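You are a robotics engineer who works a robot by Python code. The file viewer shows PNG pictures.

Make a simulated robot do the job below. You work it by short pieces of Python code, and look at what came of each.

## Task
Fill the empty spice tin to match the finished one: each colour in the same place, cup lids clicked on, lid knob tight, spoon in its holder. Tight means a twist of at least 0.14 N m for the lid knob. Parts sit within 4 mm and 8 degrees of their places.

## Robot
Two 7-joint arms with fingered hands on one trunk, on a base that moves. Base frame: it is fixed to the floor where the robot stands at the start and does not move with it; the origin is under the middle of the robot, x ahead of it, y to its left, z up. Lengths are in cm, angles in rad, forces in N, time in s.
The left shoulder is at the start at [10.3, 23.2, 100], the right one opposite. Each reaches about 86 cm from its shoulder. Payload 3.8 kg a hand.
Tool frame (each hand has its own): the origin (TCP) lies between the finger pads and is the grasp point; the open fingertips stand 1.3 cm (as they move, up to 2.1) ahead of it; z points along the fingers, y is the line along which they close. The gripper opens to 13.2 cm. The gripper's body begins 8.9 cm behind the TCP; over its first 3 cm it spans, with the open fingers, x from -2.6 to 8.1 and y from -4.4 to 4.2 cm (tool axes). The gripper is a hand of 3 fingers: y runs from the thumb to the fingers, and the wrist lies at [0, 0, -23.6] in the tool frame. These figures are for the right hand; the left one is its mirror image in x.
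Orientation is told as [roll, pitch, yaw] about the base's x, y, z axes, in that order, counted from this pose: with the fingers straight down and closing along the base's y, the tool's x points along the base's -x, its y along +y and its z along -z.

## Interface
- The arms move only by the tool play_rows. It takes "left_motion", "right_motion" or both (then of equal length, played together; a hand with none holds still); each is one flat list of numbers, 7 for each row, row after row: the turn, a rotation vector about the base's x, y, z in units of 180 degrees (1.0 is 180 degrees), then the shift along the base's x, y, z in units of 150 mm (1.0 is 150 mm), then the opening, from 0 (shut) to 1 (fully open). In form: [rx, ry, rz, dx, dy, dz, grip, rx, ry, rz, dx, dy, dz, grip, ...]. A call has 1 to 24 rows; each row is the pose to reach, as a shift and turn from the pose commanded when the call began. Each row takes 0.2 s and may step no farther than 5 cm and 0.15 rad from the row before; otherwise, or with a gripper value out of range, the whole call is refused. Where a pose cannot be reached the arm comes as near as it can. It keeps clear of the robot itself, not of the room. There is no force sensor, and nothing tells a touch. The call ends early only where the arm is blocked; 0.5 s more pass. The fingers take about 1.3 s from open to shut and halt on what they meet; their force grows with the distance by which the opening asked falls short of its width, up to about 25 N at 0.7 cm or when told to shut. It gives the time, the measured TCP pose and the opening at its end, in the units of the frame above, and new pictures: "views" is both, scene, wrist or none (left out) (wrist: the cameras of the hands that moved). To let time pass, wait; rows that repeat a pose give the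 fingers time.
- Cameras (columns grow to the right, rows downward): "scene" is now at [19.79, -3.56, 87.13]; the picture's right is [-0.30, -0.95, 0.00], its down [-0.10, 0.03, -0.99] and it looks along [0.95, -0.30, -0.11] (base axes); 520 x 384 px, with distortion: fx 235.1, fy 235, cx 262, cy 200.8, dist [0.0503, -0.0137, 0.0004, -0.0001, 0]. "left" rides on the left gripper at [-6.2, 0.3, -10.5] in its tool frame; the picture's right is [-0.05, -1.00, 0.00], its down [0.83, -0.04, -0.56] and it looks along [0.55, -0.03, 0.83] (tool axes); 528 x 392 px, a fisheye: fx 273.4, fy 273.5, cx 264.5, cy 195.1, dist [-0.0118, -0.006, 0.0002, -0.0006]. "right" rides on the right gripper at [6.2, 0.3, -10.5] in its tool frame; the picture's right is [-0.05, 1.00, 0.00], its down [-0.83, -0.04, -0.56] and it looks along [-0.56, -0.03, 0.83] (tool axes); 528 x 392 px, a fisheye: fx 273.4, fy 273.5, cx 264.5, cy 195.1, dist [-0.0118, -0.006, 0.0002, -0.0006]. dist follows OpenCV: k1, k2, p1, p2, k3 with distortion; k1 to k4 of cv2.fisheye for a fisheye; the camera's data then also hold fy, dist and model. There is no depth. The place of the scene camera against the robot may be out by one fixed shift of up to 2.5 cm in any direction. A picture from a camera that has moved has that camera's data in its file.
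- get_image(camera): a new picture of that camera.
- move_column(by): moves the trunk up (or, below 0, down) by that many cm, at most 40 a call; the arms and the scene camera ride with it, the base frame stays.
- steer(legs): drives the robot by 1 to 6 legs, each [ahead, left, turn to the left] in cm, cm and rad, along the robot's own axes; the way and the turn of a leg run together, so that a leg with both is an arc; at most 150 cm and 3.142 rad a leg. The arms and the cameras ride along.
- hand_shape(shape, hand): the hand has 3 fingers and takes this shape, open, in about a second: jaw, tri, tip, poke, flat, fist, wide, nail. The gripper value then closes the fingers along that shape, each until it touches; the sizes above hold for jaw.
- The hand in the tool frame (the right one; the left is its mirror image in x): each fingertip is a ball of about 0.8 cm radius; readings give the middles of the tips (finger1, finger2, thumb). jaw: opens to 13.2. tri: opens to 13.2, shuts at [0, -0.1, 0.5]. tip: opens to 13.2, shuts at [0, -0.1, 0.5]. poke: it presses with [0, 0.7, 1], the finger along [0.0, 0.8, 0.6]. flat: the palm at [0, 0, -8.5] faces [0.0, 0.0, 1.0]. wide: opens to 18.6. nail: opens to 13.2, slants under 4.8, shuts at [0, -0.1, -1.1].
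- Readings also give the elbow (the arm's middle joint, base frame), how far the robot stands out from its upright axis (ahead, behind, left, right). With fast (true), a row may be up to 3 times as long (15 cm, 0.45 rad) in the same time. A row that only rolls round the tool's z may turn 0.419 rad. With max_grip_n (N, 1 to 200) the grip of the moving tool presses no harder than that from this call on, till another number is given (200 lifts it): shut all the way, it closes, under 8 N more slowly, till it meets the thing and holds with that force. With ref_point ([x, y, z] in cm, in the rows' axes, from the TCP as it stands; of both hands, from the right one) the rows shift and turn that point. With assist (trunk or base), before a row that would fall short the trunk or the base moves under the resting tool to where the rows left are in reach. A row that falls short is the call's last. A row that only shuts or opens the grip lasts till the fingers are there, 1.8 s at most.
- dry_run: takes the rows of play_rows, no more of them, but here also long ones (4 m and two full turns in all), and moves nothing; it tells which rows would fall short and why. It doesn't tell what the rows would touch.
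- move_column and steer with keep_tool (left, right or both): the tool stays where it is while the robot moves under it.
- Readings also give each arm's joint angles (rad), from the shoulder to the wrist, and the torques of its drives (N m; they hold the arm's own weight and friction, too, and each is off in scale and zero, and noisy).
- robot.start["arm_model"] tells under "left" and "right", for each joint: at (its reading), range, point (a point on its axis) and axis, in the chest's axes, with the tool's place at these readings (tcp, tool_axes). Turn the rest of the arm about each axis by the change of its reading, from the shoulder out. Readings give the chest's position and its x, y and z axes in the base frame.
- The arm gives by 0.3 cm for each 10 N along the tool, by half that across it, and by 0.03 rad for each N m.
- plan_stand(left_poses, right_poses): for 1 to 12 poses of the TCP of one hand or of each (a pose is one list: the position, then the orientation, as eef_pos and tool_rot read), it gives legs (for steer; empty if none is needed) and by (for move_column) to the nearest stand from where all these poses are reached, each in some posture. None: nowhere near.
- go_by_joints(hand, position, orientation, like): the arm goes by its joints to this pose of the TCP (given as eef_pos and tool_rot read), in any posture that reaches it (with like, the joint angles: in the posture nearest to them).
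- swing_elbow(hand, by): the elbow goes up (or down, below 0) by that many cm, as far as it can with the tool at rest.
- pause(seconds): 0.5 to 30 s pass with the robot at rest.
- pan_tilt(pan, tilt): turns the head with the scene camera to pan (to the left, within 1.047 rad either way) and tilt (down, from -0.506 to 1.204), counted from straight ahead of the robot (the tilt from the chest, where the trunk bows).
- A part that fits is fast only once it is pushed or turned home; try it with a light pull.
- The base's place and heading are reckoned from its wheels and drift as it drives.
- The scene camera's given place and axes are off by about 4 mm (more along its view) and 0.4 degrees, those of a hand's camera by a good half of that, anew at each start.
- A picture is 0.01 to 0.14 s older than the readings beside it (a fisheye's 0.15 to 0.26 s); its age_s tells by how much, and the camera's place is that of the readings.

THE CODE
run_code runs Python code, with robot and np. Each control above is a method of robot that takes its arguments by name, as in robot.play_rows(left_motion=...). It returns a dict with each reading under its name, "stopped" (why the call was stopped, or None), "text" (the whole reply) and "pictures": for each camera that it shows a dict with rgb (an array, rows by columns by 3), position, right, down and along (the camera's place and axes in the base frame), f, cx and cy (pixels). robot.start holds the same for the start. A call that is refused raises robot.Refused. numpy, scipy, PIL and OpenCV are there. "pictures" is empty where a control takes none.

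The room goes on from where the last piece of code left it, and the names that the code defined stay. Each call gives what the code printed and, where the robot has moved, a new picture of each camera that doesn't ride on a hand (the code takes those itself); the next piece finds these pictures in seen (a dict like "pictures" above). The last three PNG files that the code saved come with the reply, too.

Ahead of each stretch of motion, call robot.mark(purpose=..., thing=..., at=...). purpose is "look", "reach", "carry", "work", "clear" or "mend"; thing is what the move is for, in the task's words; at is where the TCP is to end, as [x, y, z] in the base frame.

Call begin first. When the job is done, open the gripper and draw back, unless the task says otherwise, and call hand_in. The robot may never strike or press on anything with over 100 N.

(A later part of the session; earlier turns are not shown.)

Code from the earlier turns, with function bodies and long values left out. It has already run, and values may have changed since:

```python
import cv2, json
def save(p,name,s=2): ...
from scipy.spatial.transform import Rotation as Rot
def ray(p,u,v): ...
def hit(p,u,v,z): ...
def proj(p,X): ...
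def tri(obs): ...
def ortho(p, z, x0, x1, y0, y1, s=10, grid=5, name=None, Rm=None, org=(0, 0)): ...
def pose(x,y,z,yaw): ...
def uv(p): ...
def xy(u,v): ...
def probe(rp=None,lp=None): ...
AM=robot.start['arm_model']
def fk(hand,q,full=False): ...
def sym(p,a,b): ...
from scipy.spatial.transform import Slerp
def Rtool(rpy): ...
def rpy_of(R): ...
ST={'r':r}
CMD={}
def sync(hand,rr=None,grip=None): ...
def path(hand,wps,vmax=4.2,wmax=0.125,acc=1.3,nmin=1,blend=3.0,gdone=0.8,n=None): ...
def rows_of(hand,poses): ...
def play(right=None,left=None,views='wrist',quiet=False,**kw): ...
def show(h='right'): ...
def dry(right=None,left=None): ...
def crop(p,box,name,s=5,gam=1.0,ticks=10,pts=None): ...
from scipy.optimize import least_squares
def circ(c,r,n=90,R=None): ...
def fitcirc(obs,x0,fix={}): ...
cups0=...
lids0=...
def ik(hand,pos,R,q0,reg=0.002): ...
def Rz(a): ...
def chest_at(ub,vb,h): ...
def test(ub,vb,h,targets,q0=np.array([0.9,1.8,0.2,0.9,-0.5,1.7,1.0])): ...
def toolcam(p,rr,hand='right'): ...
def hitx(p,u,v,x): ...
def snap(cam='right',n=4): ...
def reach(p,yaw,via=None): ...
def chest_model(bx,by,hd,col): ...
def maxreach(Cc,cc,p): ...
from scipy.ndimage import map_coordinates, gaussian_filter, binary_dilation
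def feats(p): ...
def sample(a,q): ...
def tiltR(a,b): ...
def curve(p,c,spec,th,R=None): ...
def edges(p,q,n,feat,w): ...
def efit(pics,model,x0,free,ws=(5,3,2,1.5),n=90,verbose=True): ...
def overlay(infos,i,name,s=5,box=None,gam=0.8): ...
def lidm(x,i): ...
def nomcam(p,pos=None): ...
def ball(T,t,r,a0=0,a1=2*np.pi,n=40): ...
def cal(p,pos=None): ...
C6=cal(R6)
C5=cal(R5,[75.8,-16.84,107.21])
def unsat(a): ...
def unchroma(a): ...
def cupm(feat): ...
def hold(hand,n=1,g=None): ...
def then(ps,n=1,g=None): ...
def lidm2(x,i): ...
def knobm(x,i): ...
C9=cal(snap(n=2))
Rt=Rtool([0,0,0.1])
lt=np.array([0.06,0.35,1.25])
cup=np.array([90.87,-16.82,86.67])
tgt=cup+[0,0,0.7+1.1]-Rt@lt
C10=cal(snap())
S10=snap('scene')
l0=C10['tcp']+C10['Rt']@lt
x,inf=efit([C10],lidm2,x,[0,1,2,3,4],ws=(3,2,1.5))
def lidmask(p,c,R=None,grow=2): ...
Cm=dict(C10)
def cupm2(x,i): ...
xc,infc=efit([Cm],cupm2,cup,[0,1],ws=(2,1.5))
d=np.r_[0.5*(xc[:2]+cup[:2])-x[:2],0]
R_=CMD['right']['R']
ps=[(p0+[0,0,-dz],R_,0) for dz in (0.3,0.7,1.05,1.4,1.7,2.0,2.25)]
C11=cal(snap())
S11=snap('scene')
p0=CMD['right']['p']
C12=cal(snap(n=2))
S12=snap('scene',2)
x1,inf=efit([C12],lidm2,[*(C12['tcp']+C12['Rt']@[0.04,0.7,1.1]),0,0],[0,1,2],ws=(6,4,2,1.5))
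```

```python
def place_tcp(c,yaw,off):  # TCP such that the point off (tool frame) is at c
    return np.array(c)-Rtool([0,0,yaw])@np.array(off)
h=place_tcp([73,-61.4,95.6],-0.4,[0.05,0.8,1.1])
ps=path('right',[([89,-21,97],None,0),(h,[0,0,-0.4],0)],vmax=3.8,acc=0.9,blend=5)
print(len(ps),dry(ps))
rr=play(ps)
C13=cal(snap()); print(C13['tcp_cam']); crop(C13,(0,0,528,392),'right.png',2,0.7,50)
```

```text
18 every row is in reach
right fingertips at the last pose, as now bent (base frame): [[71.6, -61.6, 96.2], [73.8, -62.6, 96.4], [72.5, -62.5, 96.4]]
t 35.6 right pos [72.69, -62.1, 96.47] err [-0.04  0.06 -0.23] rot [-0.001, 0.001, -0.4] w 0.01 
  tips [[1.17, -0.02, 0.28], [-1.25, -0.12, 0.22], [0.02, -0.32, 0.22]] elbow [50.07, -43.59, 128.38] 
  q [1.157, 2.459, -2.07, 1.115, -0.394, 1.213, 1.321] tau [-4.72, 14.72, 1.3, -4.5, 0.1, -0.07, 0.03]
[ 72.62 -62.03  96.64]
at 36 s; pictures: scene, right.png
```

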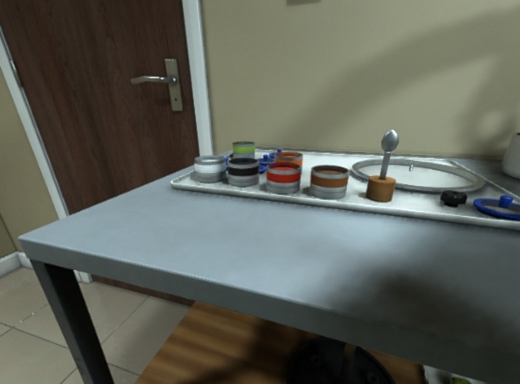

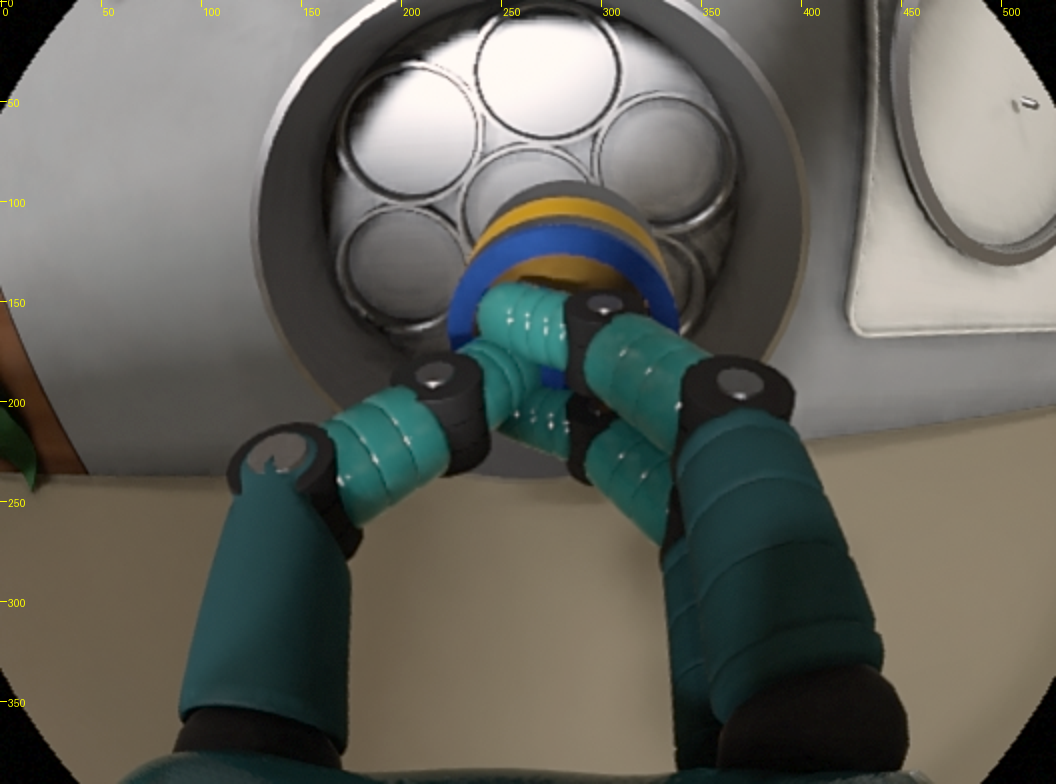

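```python
def heldm(x,i): 
    return x[:3],tiltR(x[3],x[4]),[(2.8,[0,-0.22],'out','blue-'),(2.22,[0,-0.7],'in','blue+'),(2.76,[x[5]],'out','any',ARC),(2.76,[x[6]],'out','any',ARC),(2.72,[x[7]],'out','any',ARC)]
def arc_of(C,half=1.0):
    a=np.arctan2(C['Rt'][1,0],C['Rt'][0,0]); return (a-half,a+half)
# calibrate band heights on the pressed picture (cup level)
ARC=arc_of(C11,0.9)
xb,infb=efit([C11],heldm,[90.9,-16.84,86.45,0,0,-0.87,-2.3,-4.2],[0,1,2,5,6,7],ws=(3,2,1.5)); overlay([infb],0,'c2.png',7)
print(C11['Rt'].T@(xb[:3]-C11['tcp']))
crop(C13,(115,0,415,200),'c1.png',4,0.7,10)
```

```text
fit [ 90.89 -16.84  86.49   0.     0.    -0.44  -2.57  -4.53] n 198 med 0.25
[0.05 0.71 0.98]
at 36 s; pictures: c2.png, c1.png
```

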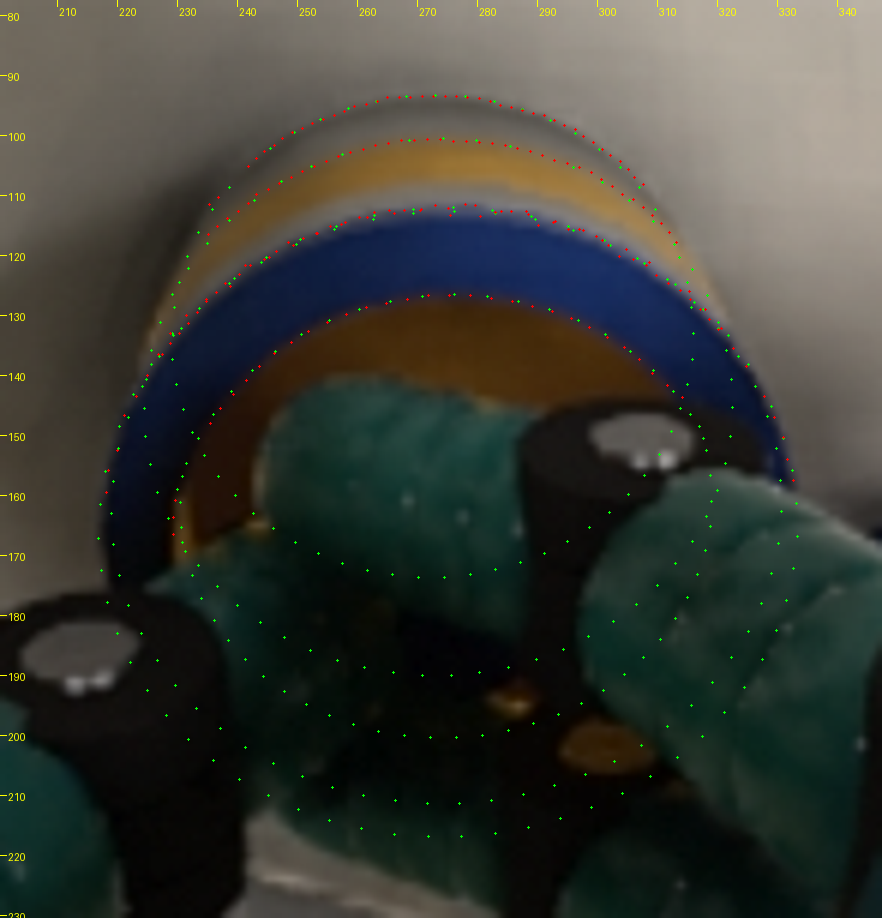

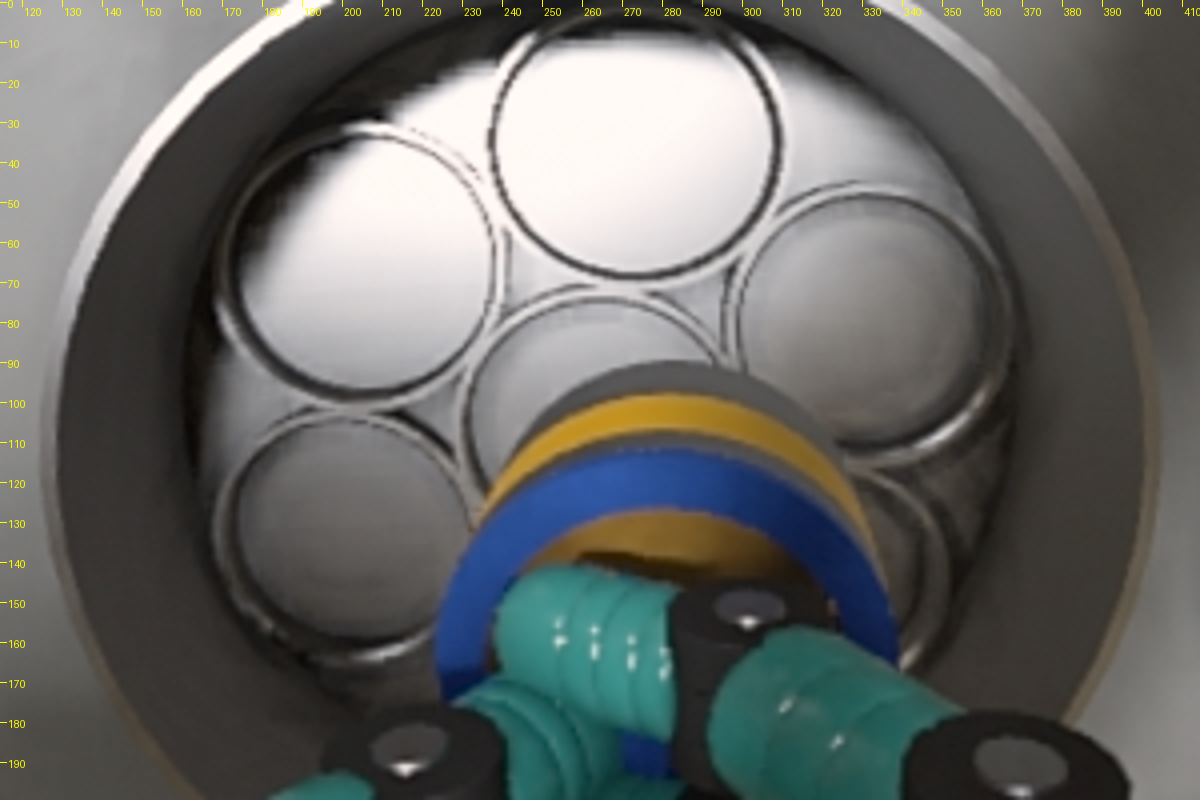

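```python
def efit2(pics,model,x0,free,ws=(5,3,2,1.5),n=90,verbose=True,prior=None):
    """model(x,i)->list of (c,R,spec)"""
    x=np.array(x0,float); free=list(free)
    for w in ws:
        E=[]
        for i,p in enumerate(pics):
            for j,(c,R,sp) in enumerate(model(x,i)):
                th=np.linspace(0,2*np.pi,n,endpoint=False) if len(sp)<5 or sp[4] is None else np.linspace(*sp[4],n//2)
                q,nn=curve(p,c,sp,th,R); e,ok=edges(p,q,nn,sp[3],w); E.append((i,j,th[ok],e[ok]))
        def res(v):
            y=x.copy(); y[free]=v; o=[]; M=[model(y,i) for i in range(len(pics))]
            for i,j,th,e in E:
                if len(th)==0: continue
                c,R,sp=M[i][j]; q,nn=curve(pics[i],c,sp,th,R); o.append(((e-q)*nn).sum(1))
            return np.concatenate(o)
        s=least_squares(res,x[free],loss='cauchy',f_scale=max(0.3,w/5)); x[free]=s.x
    info=dict(n=len(s.fun),med=float(np.median(np.abs(s.fun))),E=E,model=model,x=x.copy(),pics=pics)
    if verbose: print('  fit',np.array2string(x,precision=3),'n',info['n'],'med %.2f'%info['med'])
    return x,info
def overlay2(infos,i,name,s=5,box=None,gam=0.7):
    pts=[]
    for info in infos:
        p=info['pics'][i]
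        for c,R,sp in info['model'](info['x'],i): pts.append((curve(p,c,sp,np.linspace(0,2*np.pi,60),R)[0],'lime'))
        for ii,j,th,e in info['E']:
            if ii==i and len(e): pts.append((e,'red'))
    A=np.concatenate([q for q,_ in pts])
    if box is None: box=(max(0,int(A[:,0].min())-10),max(0,int(A[:,1].min())-10),min(p['rgb'].shape[1],int(A[:,0].max())+10),min(p['rgb'].shape[0],int(A[:,1].max())+10))
    s=int(max(2,min(s,1200//(box[2]-box[0]),1000//(box[3]-box[1]))))
    return crop(p,box,name,s,gam,10 if s>3 else 20,pts)
def cupmask(p,c,R=None,grow=2,m=None):
    m0=np.zeros(p['rgb'].shape[:2],np.uint8); R_=np.eye(3) if R is None else R
    q=np.concatenate([proj(p,circ(np.array(c)+R_@[0,0,dz],2.8,60,R_)) for dz in(0,-4.5)])
    cv2.fillConvexPoly(m0,cv2.convexHull(np.round(q).astype(np.int32)),1); m0=binary_dilation(m0>0,iterations=grow)
    return m0 if m is None else m0|m
def fit_held(C,l0,t0=(0,0),ws=(5,3,2,1.5),bands=(-1.0,-2.57,-4.53)):
    A=arc_of(C,0.9)
    m=lambda x,i:[(x[:3],tiltR(x[3],x[4]),sp) for sp in [(2.8,[0,-0.22],'out','blue-'),(2.22,[0,-0.7],'in','blue+'),(2.76,[bands[1]],'out','any',A),(2.72,[bands[2]],'out','any',A)]]
    x,inf=efit2([C],m,[*(C['tcp']+C['Rt']@np.array(l0)),*t0],[0,1,3,4],ws=ws,verbose=False)
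    x,inf=efit2([C],m,x,[0,1,2,3,4],ws=(2,1.5))
    top=C['Rt'].T@(x[:3]-C['tcp']); bot=C['Rt'].T@(x[:3]+tiltR(x[3],x[4])@[0,0,-4.25]-C['tcp'])
    print('held: top in tool',top,'bottom in tool',bot,'tilt deg',np.degrees(x[3:5]))
    return x,inf,top,bot
xh,infh,top,bot=fit_held(C13,[0.05,0.85,1.0],(0.06,0.03))
Cm=dict(C13); Cm['mask']=cupmask(C13,xh[:3],tiltR(*xh[3:5]))
ANG=dict(red=0,green=60,white=120,brown=180,orange=240,black=300)
def slot(x,k): 
    if k=='yellow': return np.array([x[0],x[1],x[5]])
    a=x[4]+np.radians(ANG[k]); return np.array([x[0]+6.4*np.cos(a),x[1]+6.4*np.sin(a),x[5]])
def tinm(keys): return lambda x,i:[(x[:3],None,(x[3],[0],'out','lum+'))]+[(slot(x,k),None,(x[6],[0],'out','lum+')) for k in keys]
xt,inft=efit2([Cm],tinm([]),[73,-61.4,89.8,9.7,np.radians(147),83.4,3.0],[0,1,3],ws=(10,6,3,2))
xt,inft=efit2([Cm],tinm(['red','green','white','black','yellow']),xt,[0,1,2,3,4,5,6],ws=(4,3,2,1.5))
print(np.degrees(xt[4]))
overlay2([inft,infh],0,'c1.png',4)
```

```text
fit [ 73.033 -61.241  95.683   0.104   0.021] n 162 med 0.24
held: top in tool [0.07 0.96 1.01] bottom in tool [0.32 1.35 5.24] tilt deg [5.98 1.19]
  fit [ 72.823 -62.027  89.8     9.768   2.566  83.4     3.   ] n 53 med 0.12
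  fit [ 72.839 -62.044  89.731   9.805   2.578  83.817   3.012] n 361 med 0.13
147.7370324348077
at 36 s; pictures: c1.png
```

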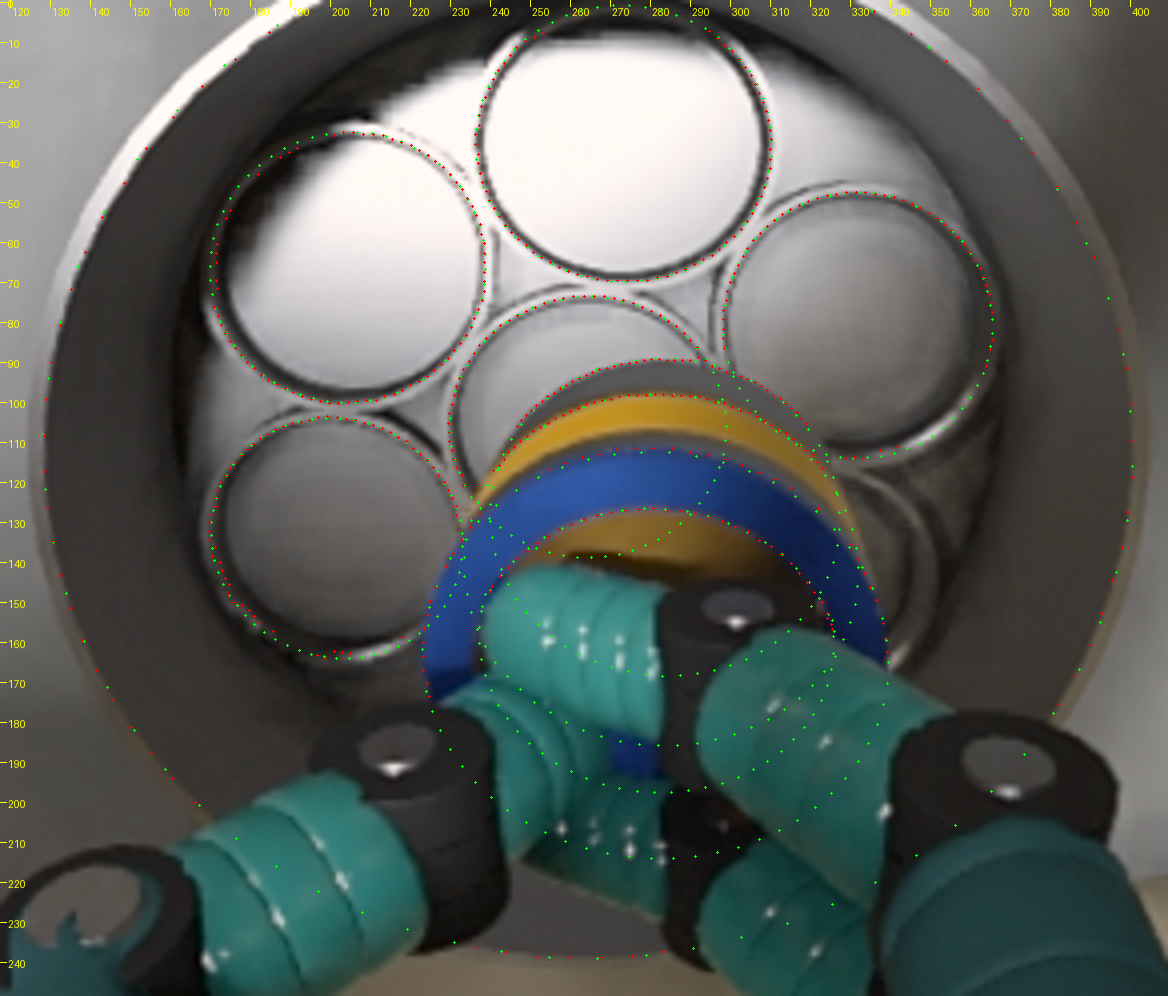

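```python
TIN=xt.copy()
def level_to(C,xh,bot,target,frac=1.0):
    Rn=tiltR(-xh[3]*frac,-xh[4]*frac)@CMD['right']['R']; dR=Rn@CMD['right']['R'].T
    return np.array(target)-dR@C['Rt']@bot, Rn
p1,R1_=level_to(C13,xh,bot,[TIN[0],TIN[1],84.5]); print(p1,rpy_of(R1_))
rr=play(path('right',[(p1,R1_,0)],vmax=2.2,acc=0.7))
C14=cal(snap()); print(C14['tcp_cam'])
xh,infh,top,bot=fit_held(C14,top,(0,0))
Cm=dict(C14); Cm['mask']=cupmask(C14,xh[:3],tiltR(*xh[3:5]))
xt,inft=efit2([Cm],tinm(['red','green','white','black','yellow']),TIN,[0,1],ws=(5,3,2))
xt,inft=efit2([Cm],tinm(['red','green','white','black','yellow']),xt,[0,1,2,4,5],ws=(2,1.5))
print('bottom',C14['tcp']+C14['Rt']@bot)
overlay2([inft,infh],0,'c1.png',4)
```

```text
[ 72.52 -62.85  89.85] [-0.09 -0.06 -0.4 ]
t 37.3 right pos [72.53, -62.76, 89.76] err [ 0.01  0.09 -0.09] rot [-0.087, -0.053, -0.395] w 0.01 
  tips [[1.17, -0.02, 0.28], [-1.25, -0.12, 0.22], [0.02, -0.32, 0.22]] elbow [51.91, -43.74, 127.57] 
  q [1.154, 2.409, -2.166, 1.279, -0.414, 0.916, 1.363] tau [-4.73, 15.65, 1.09, -4.12, -0.08, -0.15, 0.05]
[ 72.45 -62.81  89.67]
  fit [ 72.838 -62.001  88.774   0.019   0.005] n 161 med 0.26
held: top in tool [0.08 1.   0.99] bottom in tool [0.35 1.44 5.21] tilt deg [1.11 0.3 ]
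  fit [ 72.927 -61.885  89.731   9.805   2.578  83.817   3.012] n 316 med 0.14
  fit [ 72.921 -61.887  89.706   9.805   2.578  83.836   3.012] n 292 med 0.11
bottom [ 72.82 -61.92  84.52]
at 37 s; pictures: scene, c1.png
```

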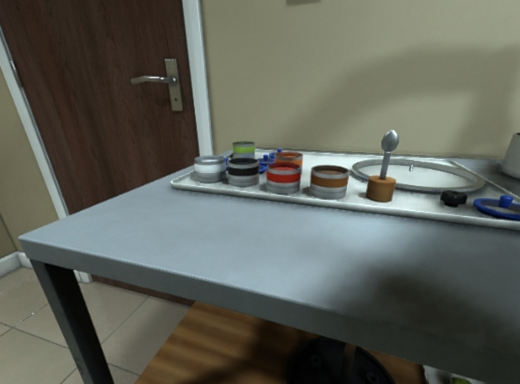

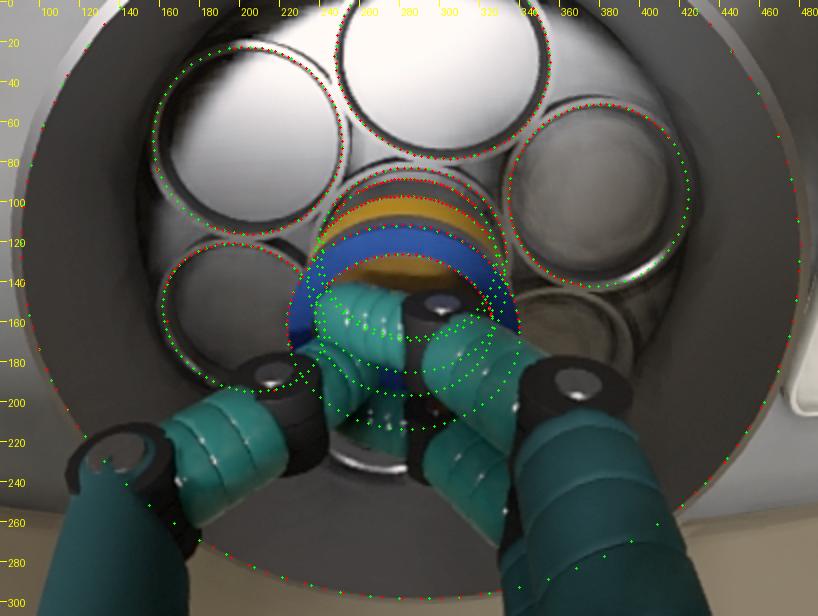

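```python
TIN[:2]=0.5*(TIN[:2]+xt[:2])
d=np.r_[xt[:2]-(C14['tcp']+C14['Rt']@bot)[:2],0]
p0=CMD['right']['p']+d; R_=CMD['right']['R']
ps=[(p0-[0,0,dz],R_,0) for dz in (0.35,0.85,1.3,1.65,1.85)]
rr=play(ps)
C15=cal(snap(n=2)); print(C15['tcp_cam'])
xh,infh,top,bot=fit_held(C15,top,(0,0))
Cm=dict(C15); Cm['mask']=cupmask(C15,xh[:3],tiltR(*xh[3:5]))
xt,inft=efit2([Cm],tinm(['red','green','white','black']),TIN,[0,1],ws=(5,3,2))
xt,inft=efit2([Cm],tinm(['red','green','white','black']),xt,[0,1,2,4,5],ws=(2,1.5))
print('lid top below rim',xt[2]-xh[2],'offset',xh[:2]-xt[:2])
overlay2([inft,infh],0,'c1.png',4)
```

```text
t 38.6 right pos [72.51, -62.83, 88.21] err [-0.11 -0.01  0.21] rot [-0.086, -0.055, -0.393] w 0.01 
  tips [[1.17, -0.02, 0.28], [-1.25, -0.12, 0.22], [0.02, -0.32, 0.22]] elbow [52.02, -44.01, 126.69] 
  q [1.176, 2.379, -2.206, 1.278, -0.394, 0.881, 1.358] tau [-4.61, 13.28, 0.47, -2.94, -0.13, -0.3, 0.12]
[ 72.58 -62.71  88.11]
  fit [ 72.972 -61.993  86.871   0.003   0.016] n 155 med 0.23
held: top in tool [0.05 0.99 1.05] bottom in tool [0.35 1.35 5.27] tilt deg [0.18 0.94]
  fit [ 72.837 -61.871  89.731   9.805   2.578  83.817   3.012] n 239 med 0.62
  fit [ 72.901 -61.904  89.632   9.805   2.577  83.573   3.012] n 231 med 0.12
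lid top below rim 2.7605564647271166 offset [ 0.07 -0.09]
at 39 s; pictures: scene, c1.png
```

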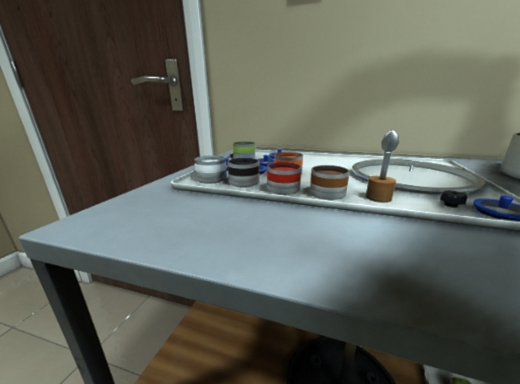

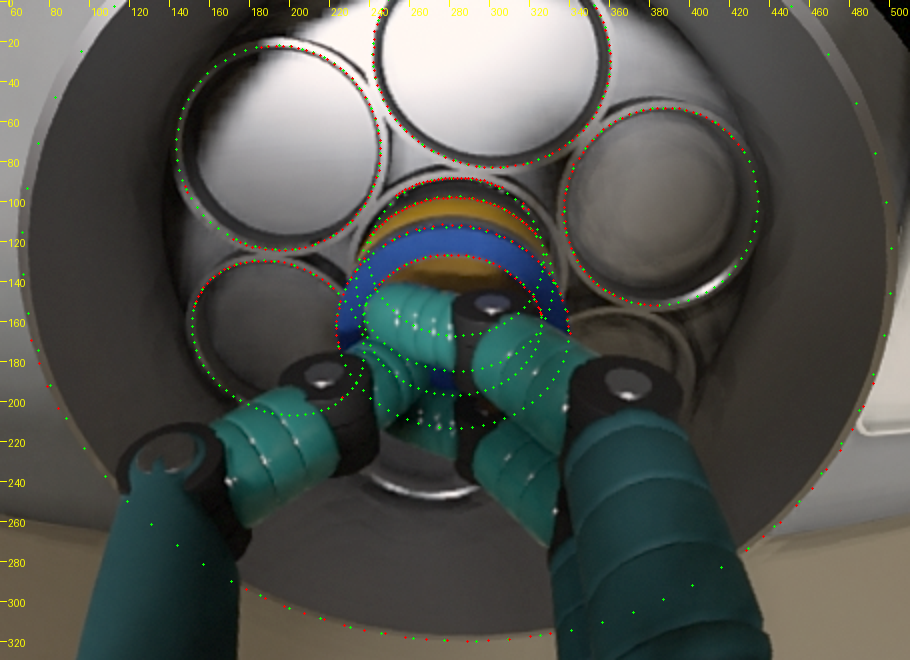

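```python
G0=0.14
def release_path(rise=0.55,g=G0+0.03):
    c=CMD['right']; Rl=Rtool([0,0,rpy_of(c['R'])[2]]); sl=Slerp([0,1],Rot.from_matrix([c['R'],Rl]))
    return [(c['p']+[0,0,rise*f],sl(min(1,fr)).as_matrix(),gg) for f,fr,gg in((0.4,0,0.07),(0.7,0.25,0.13),(1,0.5,g),(1.5,0.8,g),(3,1,g))]
def chain(first,wps,**kw):
    keep=dict(CMD['right']); p,R,g=first[-1]; CMD['right']={'p':p,'R':R,'g':g}
    ps=path('right',wps,**kw); CMD['right']=keep; return first+ps
robot.mark(purpose='clear',thing='yellow cup',at=[72.6,-62.8,93.5])
p0=CMD['right']['p']
rr=play(chain(release_path(),[([p0[0],p0[1],93.5],None,G0+0.03)],vmax=3,acc=1.6))
C16=cal(snap(n=3)); print(C16['tcp_cam'])
xt,inft=efit2([C16],tinm(['red','green','white','black']),TIN,[0,1],ws=(5,3,2))
xt,inft=efit2([C16],tinm(['red','green','white','black']),xt,[0,1,2,4,5],ws=(2,1.5))
def lid3(x,i): return [(x[:3],tiltR(x[3],x[4]),sp) for sp in [(2.8,[0,-0.22],'out','blue-'),(2.22,[0,-0.7],'in','blue+')]]
xl,infl=efit2([C16],lid3,[xt[0],xt[1],87.05,0,0],[0,1,2],ws=(6,4,2,1.5))
overlay2([inft,infl],0,'c1.png',4)
```

```text
t 40.7 right pos [72.41, -62.71, 93.34] err [-0.21  0.11 -0.16] rot [0.004, 0.001, -0.398] w 2.23 
  tips [[1.17, 1.98, 0.48], [-1.2, 1.93, 0.53], [0.01, -2.05, 0.49]] elbow [51.13, -44.28, 126.69] 
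  q [1.22, 2.417, -2.176, 1.112, -0.356, 1.147, 1.285] tau [-5.32, 13.91, 1.43, -4.33, 0.08, -0.02, -0.02]
[ 72.53 -62.68  93.35]
  fit [ 72.909 -61.898  89.731   9.805   2.578  83.817   3.012] n 334 med 0.22
  fit [ 72.909 -61.9    89.678   9.805   2.577  83.792   3.012] n 309 med 0.15
  fit [ 72.953 -61.912  87.121   0.      0.   ] n 126 med 0.25
at 41 s; pictures: scene, c1.png
```

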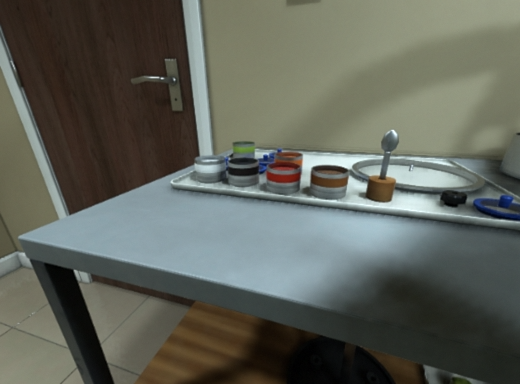

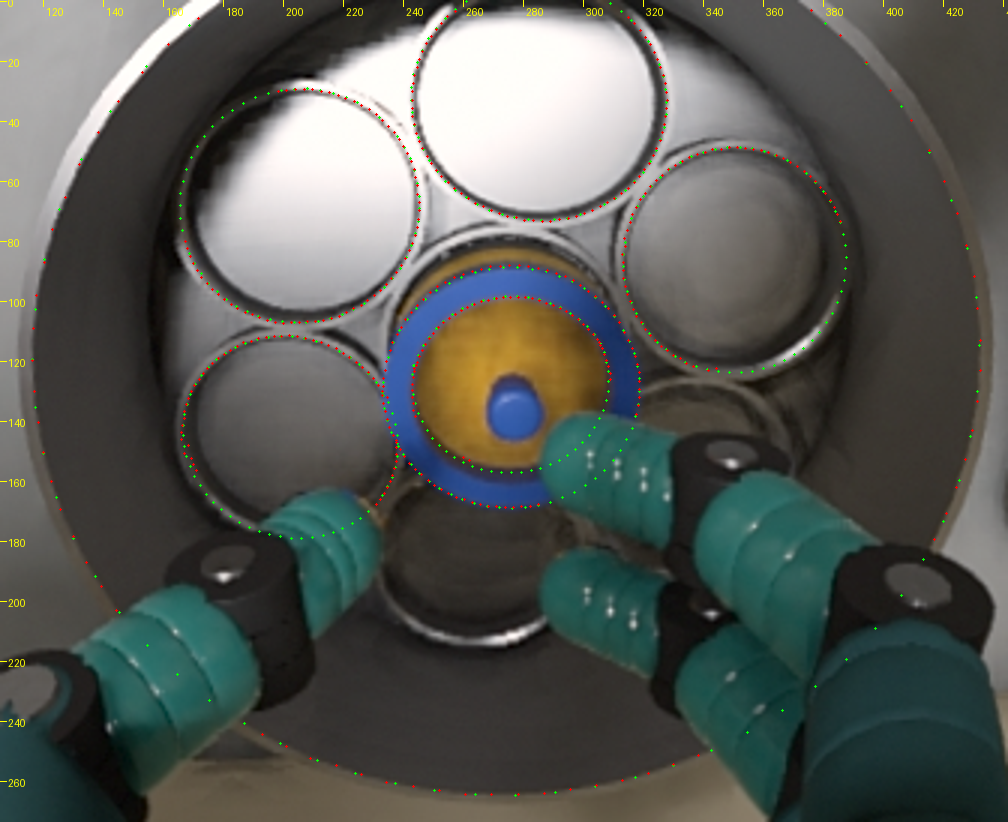

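```python
TIN[:2]=[72.9,-61.92]; TIN[2]=89.7; TIN[5]=83.8
ZL=83.35; ZR=86.67
LID={}
for i,(C,c) in {1:(C5,lids0[1]),3:(C6,lids0[3]),4:(C6,lids0[4]),5:(C6,lids0[5]),6:(C5,lids0[6])}.items():
    x,inf=efit2([C],lid3,[c[0]+0.2,c[1]+0.45,ZL,0,0],[0,1],ws=(6,4,2,1.5)); LID[i]=x[:3]
LID[0]=lids0[0]+[0.2,0.4,0.15]
CUP={k:np.array([v[0]+0.55,v[1]+0.45,ZR]) for k,v in cups0.items()}
for k in['brown','red','orange']:
    x,inf=efit([C5],cupm(unsat),[*CUP[k],2.57],[0,1],ws=(5,3,2,1.5)); CUP[k]=x[:3]
KY=0.25
def goto_lid(i,yaw,name,via=(),hov=90.3):
    g=place_tcp(LID[i],yaw,[0,KY,1.5]); robot.mark(purpose='reach',thing='cup lid for the %s cup'%name,at=[float(v) for v in g])
    ps=path('right',[(v,None,None) for v in via]+[([g[0],g[1],hov],[0,0,yaw],G0)],vmax=4.5,acc=1.3,blend=5)
    t=dry(ps); print(len(ps),t.split('\n')[0])
    if not t.startswith('every'): return None
    play(ps); C=cal(snap(n=3)); print('cam tcp',C['tcp_cam']-C['tcp'])
    x,inf=efit2([C],lid3,[*LID[i],0,0],[0,1],ws=(8,5,3),verbose=False); x,inf=efit2([C],lid3,x,[0,1,2],ws=(2,1.5))
    print('lid',x[:3],'was',LID[i]); LID[i]=x[:3]; overlay2([inf],0,'c1.png',2,(0,0,528,392)); return C
C=goto_lid(1,0.1,'brown',via=[[74,-30,95]])
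```

```text
fit [ 74.148 -17.11   83.35    0.      0.   ] n 180 med 0.16
  fit [81.335 -3.138 83.35   0.     0.   ] n 129 med 0.20
  fit [84.844  2.896 83.35   0.     0.   ] n 164 med 0.19
  fit [87.842 -6.119 83.35   0.     0.   ] n 60 med 0.16
  fit [ 94.579 -10.296  83.35    0.      0.   ] n 78 med 0.10
  fit [ 67.68 -14.88  86.67   2.57] n 65 med 0.43
  fit [70.28 -8.08 86.67  2.57] n 90 med 0.61
  fit [ 79.14 -10.31  86.67   2.57] n 77 med 0.18
15 right hand would fall short: row 5, 6, 7, 8, 9, 10, 11, 12, 13, 14, 15 (row 5: joint 2 at its end (1 is at the shoulder); short by 1.0 cm and 0.0 rad; another posture of the arm reaches the last pose; with assist the robot looks for a place from which the rows are in reach)
at 41 s; pictures: scene
```

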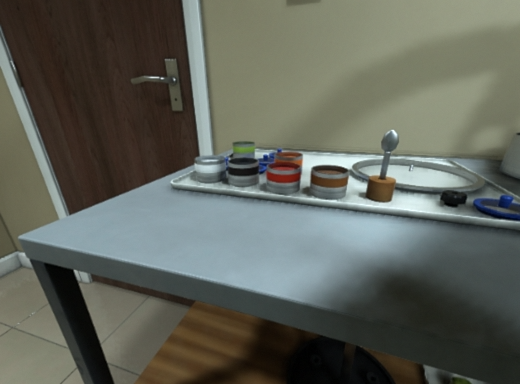

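```python
g=place_tcp(LID[1],0.1,[0,KY,1.5])
for via in [[[80,-42,94]],[[84,-42,94],[82,-24,94]],[[82,-48,93],[86,-30,93]],[[78,-50,92],[80,-30,92]],[[82,-48,93],[88,-25,93]]]:
    ps=path('right',[(v,None,None) for v in via]+[([g[0],g[1],90.3],[0,0,0.1],G0)],vmax=4.5,acc=1.3,blend=5)
    print(via,len(ps),dry(ps).split('\n')[0])
rr=ST['r']; Cc=np.array(rr['chest axes']).T; cc=np.array(rr['chest position']); print(cc)
def postures(p,yaw,q0,els):
    q=np.array(q0); rg=np.array(AM['right']['range'])
    for ez in els:
        def res(q):
            a,A,pts=fk('right',q,True); return np.r_[Cc@a+cc-p,30*Rot.from_matrix(Cc@A@Rtool([0,0,yaw]).T).as_rotvec(),0.3*((Cc@pts[3]+cc)[2]-ez)]
        s=least_squares(res,q); q=s.x; pts=(Cc@fk('right',q,True)[2].T).T+cc
        print('  ',ez,q,'el',pts[3],'err %.2f'%np.linalg.norm(s.fun[:6]),'LIMIT' if ((q<rg[:,0])|(q>rg[:,1])).any() else '')
print('tin'); postures(CMD['right']['p'],-0.4,rr['right_joint angles'],[126,123,120,117,114,111,108])
print('lid1'); postures(np.array([g[0],g[1],90.3]),0.1,[0.6,2.09,-0.59,1.63,-1.06,1.2,2.25],[130,126,123,120,117,114,111,108])
print('mid'); postures(np.array([74,-40,94.]),-0.2,[0.6,2.2,-1.2,1.63,-0.7,1.2,1.8],[132,129,126,123,120,117,114,111])
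```

```text
[[80, -42, 94]] 14 every row is in reach
[[84, -42, 94], [82, -24, 94]] 17 every row is in reach
[[82, -48, 93], [86, -30, 93]] 15 every row is in reach
[[78, -50, 92], [80, -30, 92]] 15 every row is in reach
[[82, -48, 93], [88, -25, 93]] 17 every row is in reach
[ 16.36  -7.52 110.61]
tin
   126 [ 1.34  2.45 -2.15  1.1  -0.51  1.18  1.36] el [ 49.99 -45.38 126.  ] err 0.00 
   123 [ 1.64  2.54 -2.07  1.09 -0.89  1.31  1.52] el [ 47.27 -48.07 123.  ] err 0.00 
   120 [ 1.84  2.6  -1.99  1.08 -1.14  1.43  1.6 ] el [ 45.97 -49.55 120.  ] err 0.00 LIMIT
   117 [ 2.02  2.65 -1.9   1.08 -1.36  1.55  1.64] el [ 45.42 -50.39 117.  ] err 0.00 LIMIT
   114 [ 2.19  2.68 -1.81  1.07 -1.57  1.68  1.65] el [ 45.45 -50.73 114.  ] err 0.00 LIMIT
   111 [ 2.35  2.7  -1.72  1.07 -1.78  1.8   1.64] el [ 46.03 -50.59 111.  ] err 0.00 LIMIT
   108 [ 2.54  2.71 -1.61  1.07 -2.02  1.93  1.59] el [ 47.24 -49.89 108.  ] err 0.00 LIMIT
lid1
   130 [ 0.63  2.33 -0.72  2.02 -0.98  0.95  2.39] el [ 57.03 -35.88 130.  ] err 0.00 
   126 [ 1.04  2.21 -0.98  2.04 -1.16  1.11  2.5 ] el [ 57.85 -39.33 126.  ] err 0.00 
   123 [ 1.47  2.16 -1.32  2.05 -1.27  1.23  2.55] el [ 58.3  -41.04 123.  ] err 0.00 
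   120 [ 1.95  2.16 -1.72  2.05 -1.37  1.35  2.58] el [ 58.61 -42.18 120.  ] err 0.00 
   117 [ 2.36  2.19 -2.06  2.04 -1.46  1.46  2.6 ] el [ 58.79 -42.83 117.  ] err 0.00 
   114 [ 2.66  2.25 -2.27  2.03 -1.53  1.57  2.6 ] el [ 58.89 -43.07 114.  ] err 0.00 
   111 [ 2.87  2.31 -2.4   2.02 -1.6   1.67  2.6 ] el [ 58.93 -42.92 111.  ] err 0.00 
   108 [ 3.04  2.39 -2.48  2.01 -1.67  1.78  2.6 ] el [ 58.93 -42.4  108.  ] err 0.00 LIMIT
mid
   132 [ 1.06  2.59 -1.52  1.83 -0.78  1.    1.91] el [ 47.81 -41.66 132.  ] err 0.00 LIMIT
   129 [ 1.31  2.59 -1.58  1.83 -0.97  1.12  2.03] el [ 46.75 -44.8  129.  ] err 0.00 LIMIT
   126 [ 1.52  2.59 -1.64  1.83 -1.11  1.24  2.11] el [ 46.15 -46.99 126.  ] err 0.00 LIMIT
   123 [ 1.71  2.6  -1.68  1.83 -1.22  1.36  2.16] el [ 45.84 -48.54 123.  ] err 0.00 LIMIT
   120 [ 1.88  2.62 -1.72  1.82 -1.31  1.47  2.19] el [ 45.77 -49.61 120.  ] err 0.00 LIMIT
   117 [ 2.05  2.63 -1.76  1.82 -1.4   1.58  2.22] el [ 45.91 -50.25 117.  ] err 0.00 LIMIT
   114 [ 2.2   2.65 -1.78  1.82 -1.49  1.69  2.23] el [ 46.23 -50.5  114.  ] err 0.00 LIMIT
   111 [ 2.36  2.68 -1.8   1.82 -1.58  1.8   2.24] el [ 46.74 -50.36 111.  ] err 0.00 LIMIT
at 41 s; pictures: scene
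```

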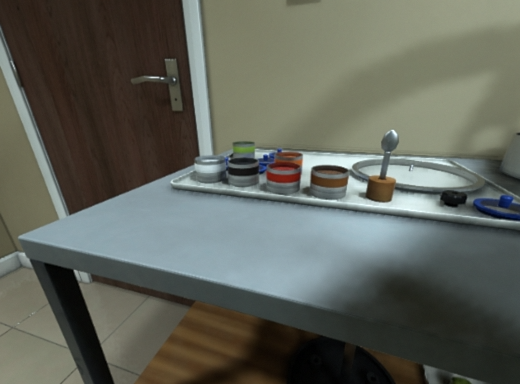

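```python
C=goto_lid(1,0.1,'brown',via=[[80,-42,94]])
for nm,p,yaw in [('brown cup',CUP['brown']+[0,0,1.3],0.1),('brown up',CUP['brown']+[0,0,10],0.1),('lid0',LID[0]+[0,0,1.5],-0.2),('lid0 up',LID[0]+[0,0,7],-0.2),('knob',[61.6,-30.3,85],0),('spoon',[65,-22,90],0)]:
    print(nm,reach(np.array(p),yaw).split('\n')[0])
```

```text
14 every row is in reach
t 43.9 right pos [74.05, -17.41, 90.31] err [-0.12 -0.05  0.01] rot [0.003, -0.002, 0.097] w 1.9 
  tips [[1.2, 1.85, 0.47], [-1.22, 1.8, 0.57], [-0.03, -1.77, 0.32]] elbow [56.77, -34.43, 131.07] 
  q [0.538, 2.386, -0.689, 2.026, -0.904, 0.881, 2.346] tau [5.35, 15.14, 3.61, -2.47, 0.11, -0.17, 0.01]
cam tcp [-0.09  0.05 -0.08]
  fit [ 74.253 -16.99   83.368   0.      0.   ] n 128 med 0.16
lid [ 74.25 -16.99  83.37] was [ 74.15 -17.11  83.35]
brown cup every row is in reach
brown up every row is in reach
lid0 right hand would fall short: row 3, 4 (row 3: joint 2 at its end (1 is at the shoulder); short by 3.3 cm and 0.035 rad; another posture of the arm reaches the last pose; with assist the robot looks for a place from which the rows are in reach)
lid0 up right hand would fall short: row 2, 3 (row 2: joint 2 at its end (1 is at the shoulder); short by 3.7 cm and 0.052 rad; another posture of the arm reaches the last pose; with assist the robot looks for a place from which the rows are in reach)
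knob right hand would fall short: row 3 (row 3: joint 2 at its end (1 is at the shoulder); short by 2.8 cm and 0.017 rad; another posture of the arm reaches the last pose; with assist the robot looks for a place from which the rows are in reach)
spoon every row is in reach
at 44 s; pictures: scene, c1.png
```

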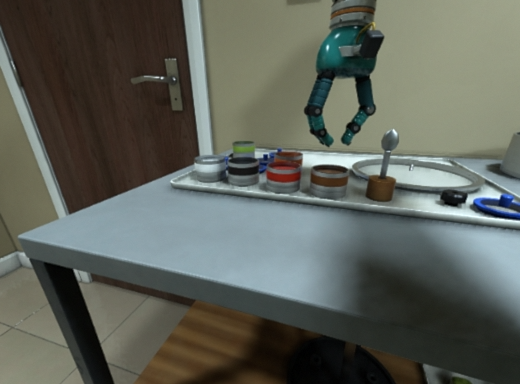

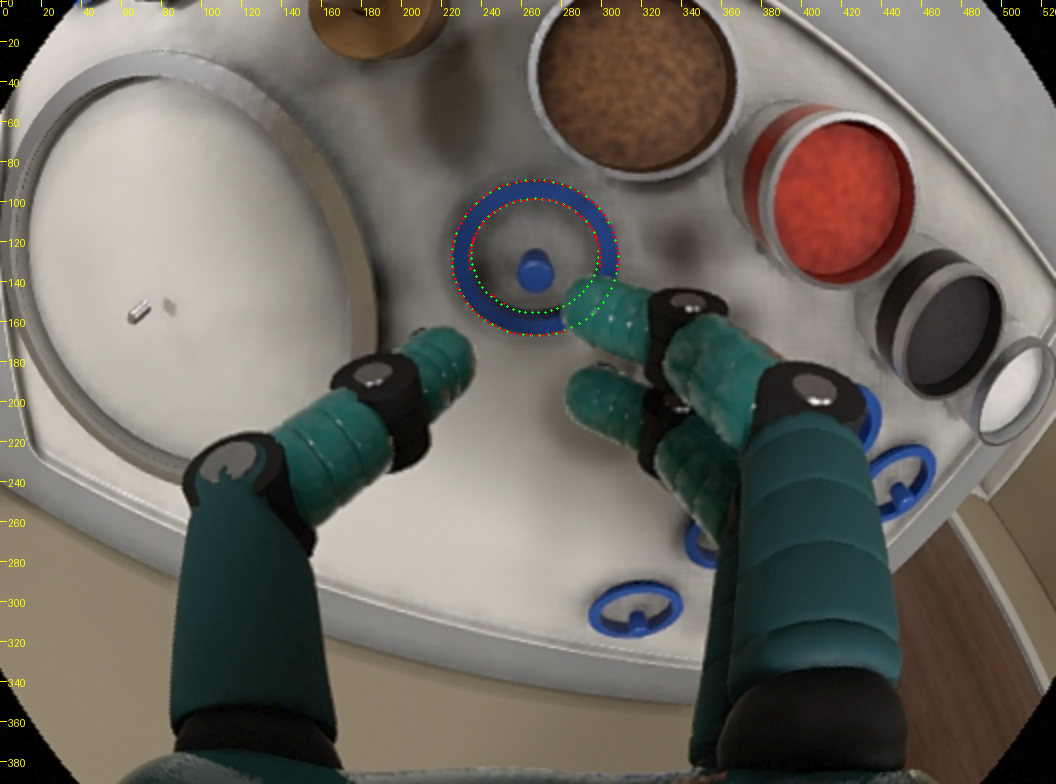

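```python
for k in['brown','red']:
    x,inf=efit([C],cupm(unsat),[*CUP[k],2.55],[0,1],ws=(5,3,2,1.5)); CUP[k]=x[:3]
    x,inf=efit([C],cupm(unsat),x,[0,1,2],ws=(2,1.5))
def grab_lid(i,yaw,force=6,dz=1.52):
    g=place_tcp([LID[i][0],LID[i][1],0.5*(LID[i][2]+ZL)],yaw,[0,KY,dz])
    play(path('right',[(g,[0,0,yaw],G0)],vmax=2,acc=0.8),quiet=True,views='none')
    play(hold('right',1,0.0),max_grip_n=force)
    C=cal(snap(n=3)); print('cam tcp',C['tcp_cam']-C['tcp'])
    x,inf=efit2([C],lid3,[*LID[i],0,0],[0,1,2],ws=(8,5,3,2,1.5))
    lt=C['Rt'].T@(x[:3]-C['tcp']); print('lid in tool',lt)
    overlay2([inf],0,'c1.png',6,(185,90,345,240)); return lt
lt=grab_lid(1,0.1)
```

```text
fit [ 67.78 -14.74  86.67   2.55] n 71 med 0.29
  fit [ 67.81 -14.7   86.53   2.55] n 71 med 0.12
  fit [70.33 -8.03 86.67  2.55] n 90 med 0.13
  fit [70.33 -8.04 86.68  2.55] n 90 med 0.11
t 46.7 right pos [74.23, -17.16, 84.8] err [-0.05  0.08 -0.08] rot [0.003, -0.002, 0.097] w 0.01 
  tips [[1.24, 0.99, 0.67], [-1.23, 0.75, 0.5], [0.0, -0.81, 0.44]] elbow [59.3, -33.81, 128.32] 
  q [0.386, 2.274, -0.616, 2.021, -1.044, 0.785, 2.449] tau [4.95, 15.72, 4.16, -1.98, -0.06, -0.18, 0.13]
cam tcp [-0.24  0.21 -0.23]
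  fit [ 74.206 -16.949  83.423   0.      0.   ] n 79 med 0.18
lid in tool [0.04 0.29 1.46]
at 47 s; pictures: scene, c1.png
```

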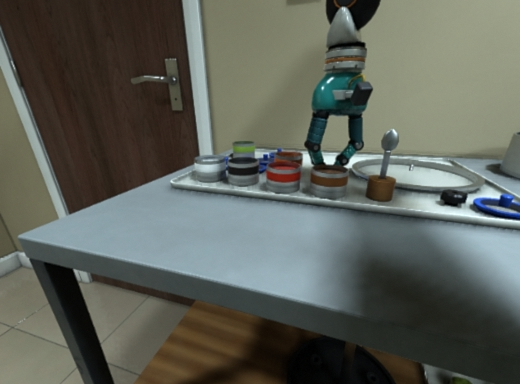

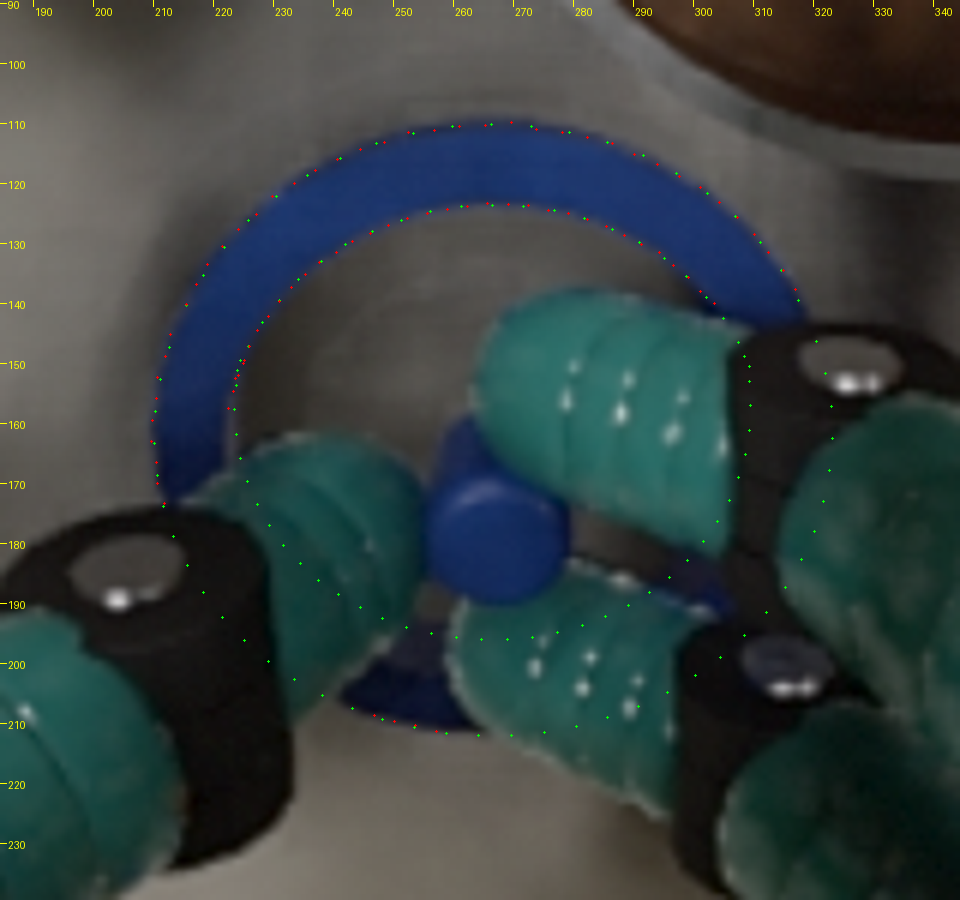

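```python
def over_cup(name,lt,yaw,top=90.7,via=(),gap=1.0):
    cup=CUP[name]; tgt=place_tcp(cup+[0,0,0.7+gap],yaw,lt); p0=CMD['right']['p']
    robot.mark(purpose='carry',thing='cup lid onto the %s cup'%name,at=[float(v) for v in tgt-[0,0,1.5]])
    ps=path('right',[([p0[0],p0[1],top],None,0)]+[(v,None,0) for v in via]+[([tgt[0],tgt[1],top],[0,0,yaw],0),(tgt,None,0)],vmax=3,acc=0.9,blend=1.8)
    t=dry(ps); print(len(ps),t.split('\n')[0])
    if not t.startswith('every'): return None
    play(ps); return look_cup(name,lt)
def look_cup(name,lt):
    cup=CUP[name]; C=cal(snap()); print('cam tcp',C['tcp_cam']-C['tcp'])
    x,inf=efit2([C],lid3,[*(C['tcp']+C['Rt']@lt),0,0],[0,1,2],ws=(6,4,2),verbose=False); x0=x.copy()
    x,inf=efit2([C],lid3,x,[0,1,2,3,4],ws=(2,1.5))
    print('lid in tool',C['Rt'].T@(x[:3]-C['tcp']),'tilt',np.degrees(x[3:5]),'level fit',x0[:3])
    Cm=dict(C); Cm['mask']=lidmask(C,x[:3],tiltR(*x[3:5]))
    m=lambda y,i:[(y[:3],None,sp) for sp in [(2.55,[0],'out','any',arc_of(C,1.4)),(2.76,[-2.3],'out','any',arc_of(C,1.0)),(2.72,[-4.2],'out','any',arc_of(C,1.0))]]
    xc,infc=efit2([Cm],m,cup,[0,1],ws=(2.5,2,1.5))
    print('cup',xc,'was',cup,'cup-lid',xc[:2]-x[:2],'gap',x[2]-xc[2])
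    overlay2([inf,infc],0,'c1.png',6,(185,70,345,230))
    S=snap('scene',2); u,v=proj(S,x[:3])[0]; u=int(np.clip(u-4,45,475)); v=int(v); crop(S,(u-45,v-30,u+45,v+40),'c2.png',9)
    return C,x,xc
C,xl,xc=over_cup('brown',lt,0.1)
```

```text
8 every row is in reach
t 48.7 right pos [67.78, -15.01, 89.74] err [-0.07  0.02 -0.09] rot [0.003, 0.004, 0.097] w 0.01 
  tips [[1.24, 0.99, 0.67], [-1.28, 0.7, 0.51], [0.02, -0.68, 0.37]] elbow [55.77, -35.39, 131.66] 
  q [0.621, 2.396, -0.67, 2.253, -1.038, 0.853, 2.611] tau [4.88, 14.24, 3.54, -2.28, 0.13, -0.16, 0.01]
cam tcp [-0.01  0.1  -0.06]
  fit [ 67.792 -14.533  88.507  -0.029  -0.015] n 77 med 0.21
lid in tool [0.01 0.5  1.32] tilt [-1.66 -0.84] level fit [ 67.77 -14.53  88.56]
  fit [ 67.723 -14.826  86.67 ] n 104 med 0.33
cup [ 67.72 -14.83  86.67] was [ 67.78 -14.74  86.67] cup-lid [-0.07 -0.29] gap 1.8368429291311372
at 49 s; pictures: scene, c1.png, c2.png
```

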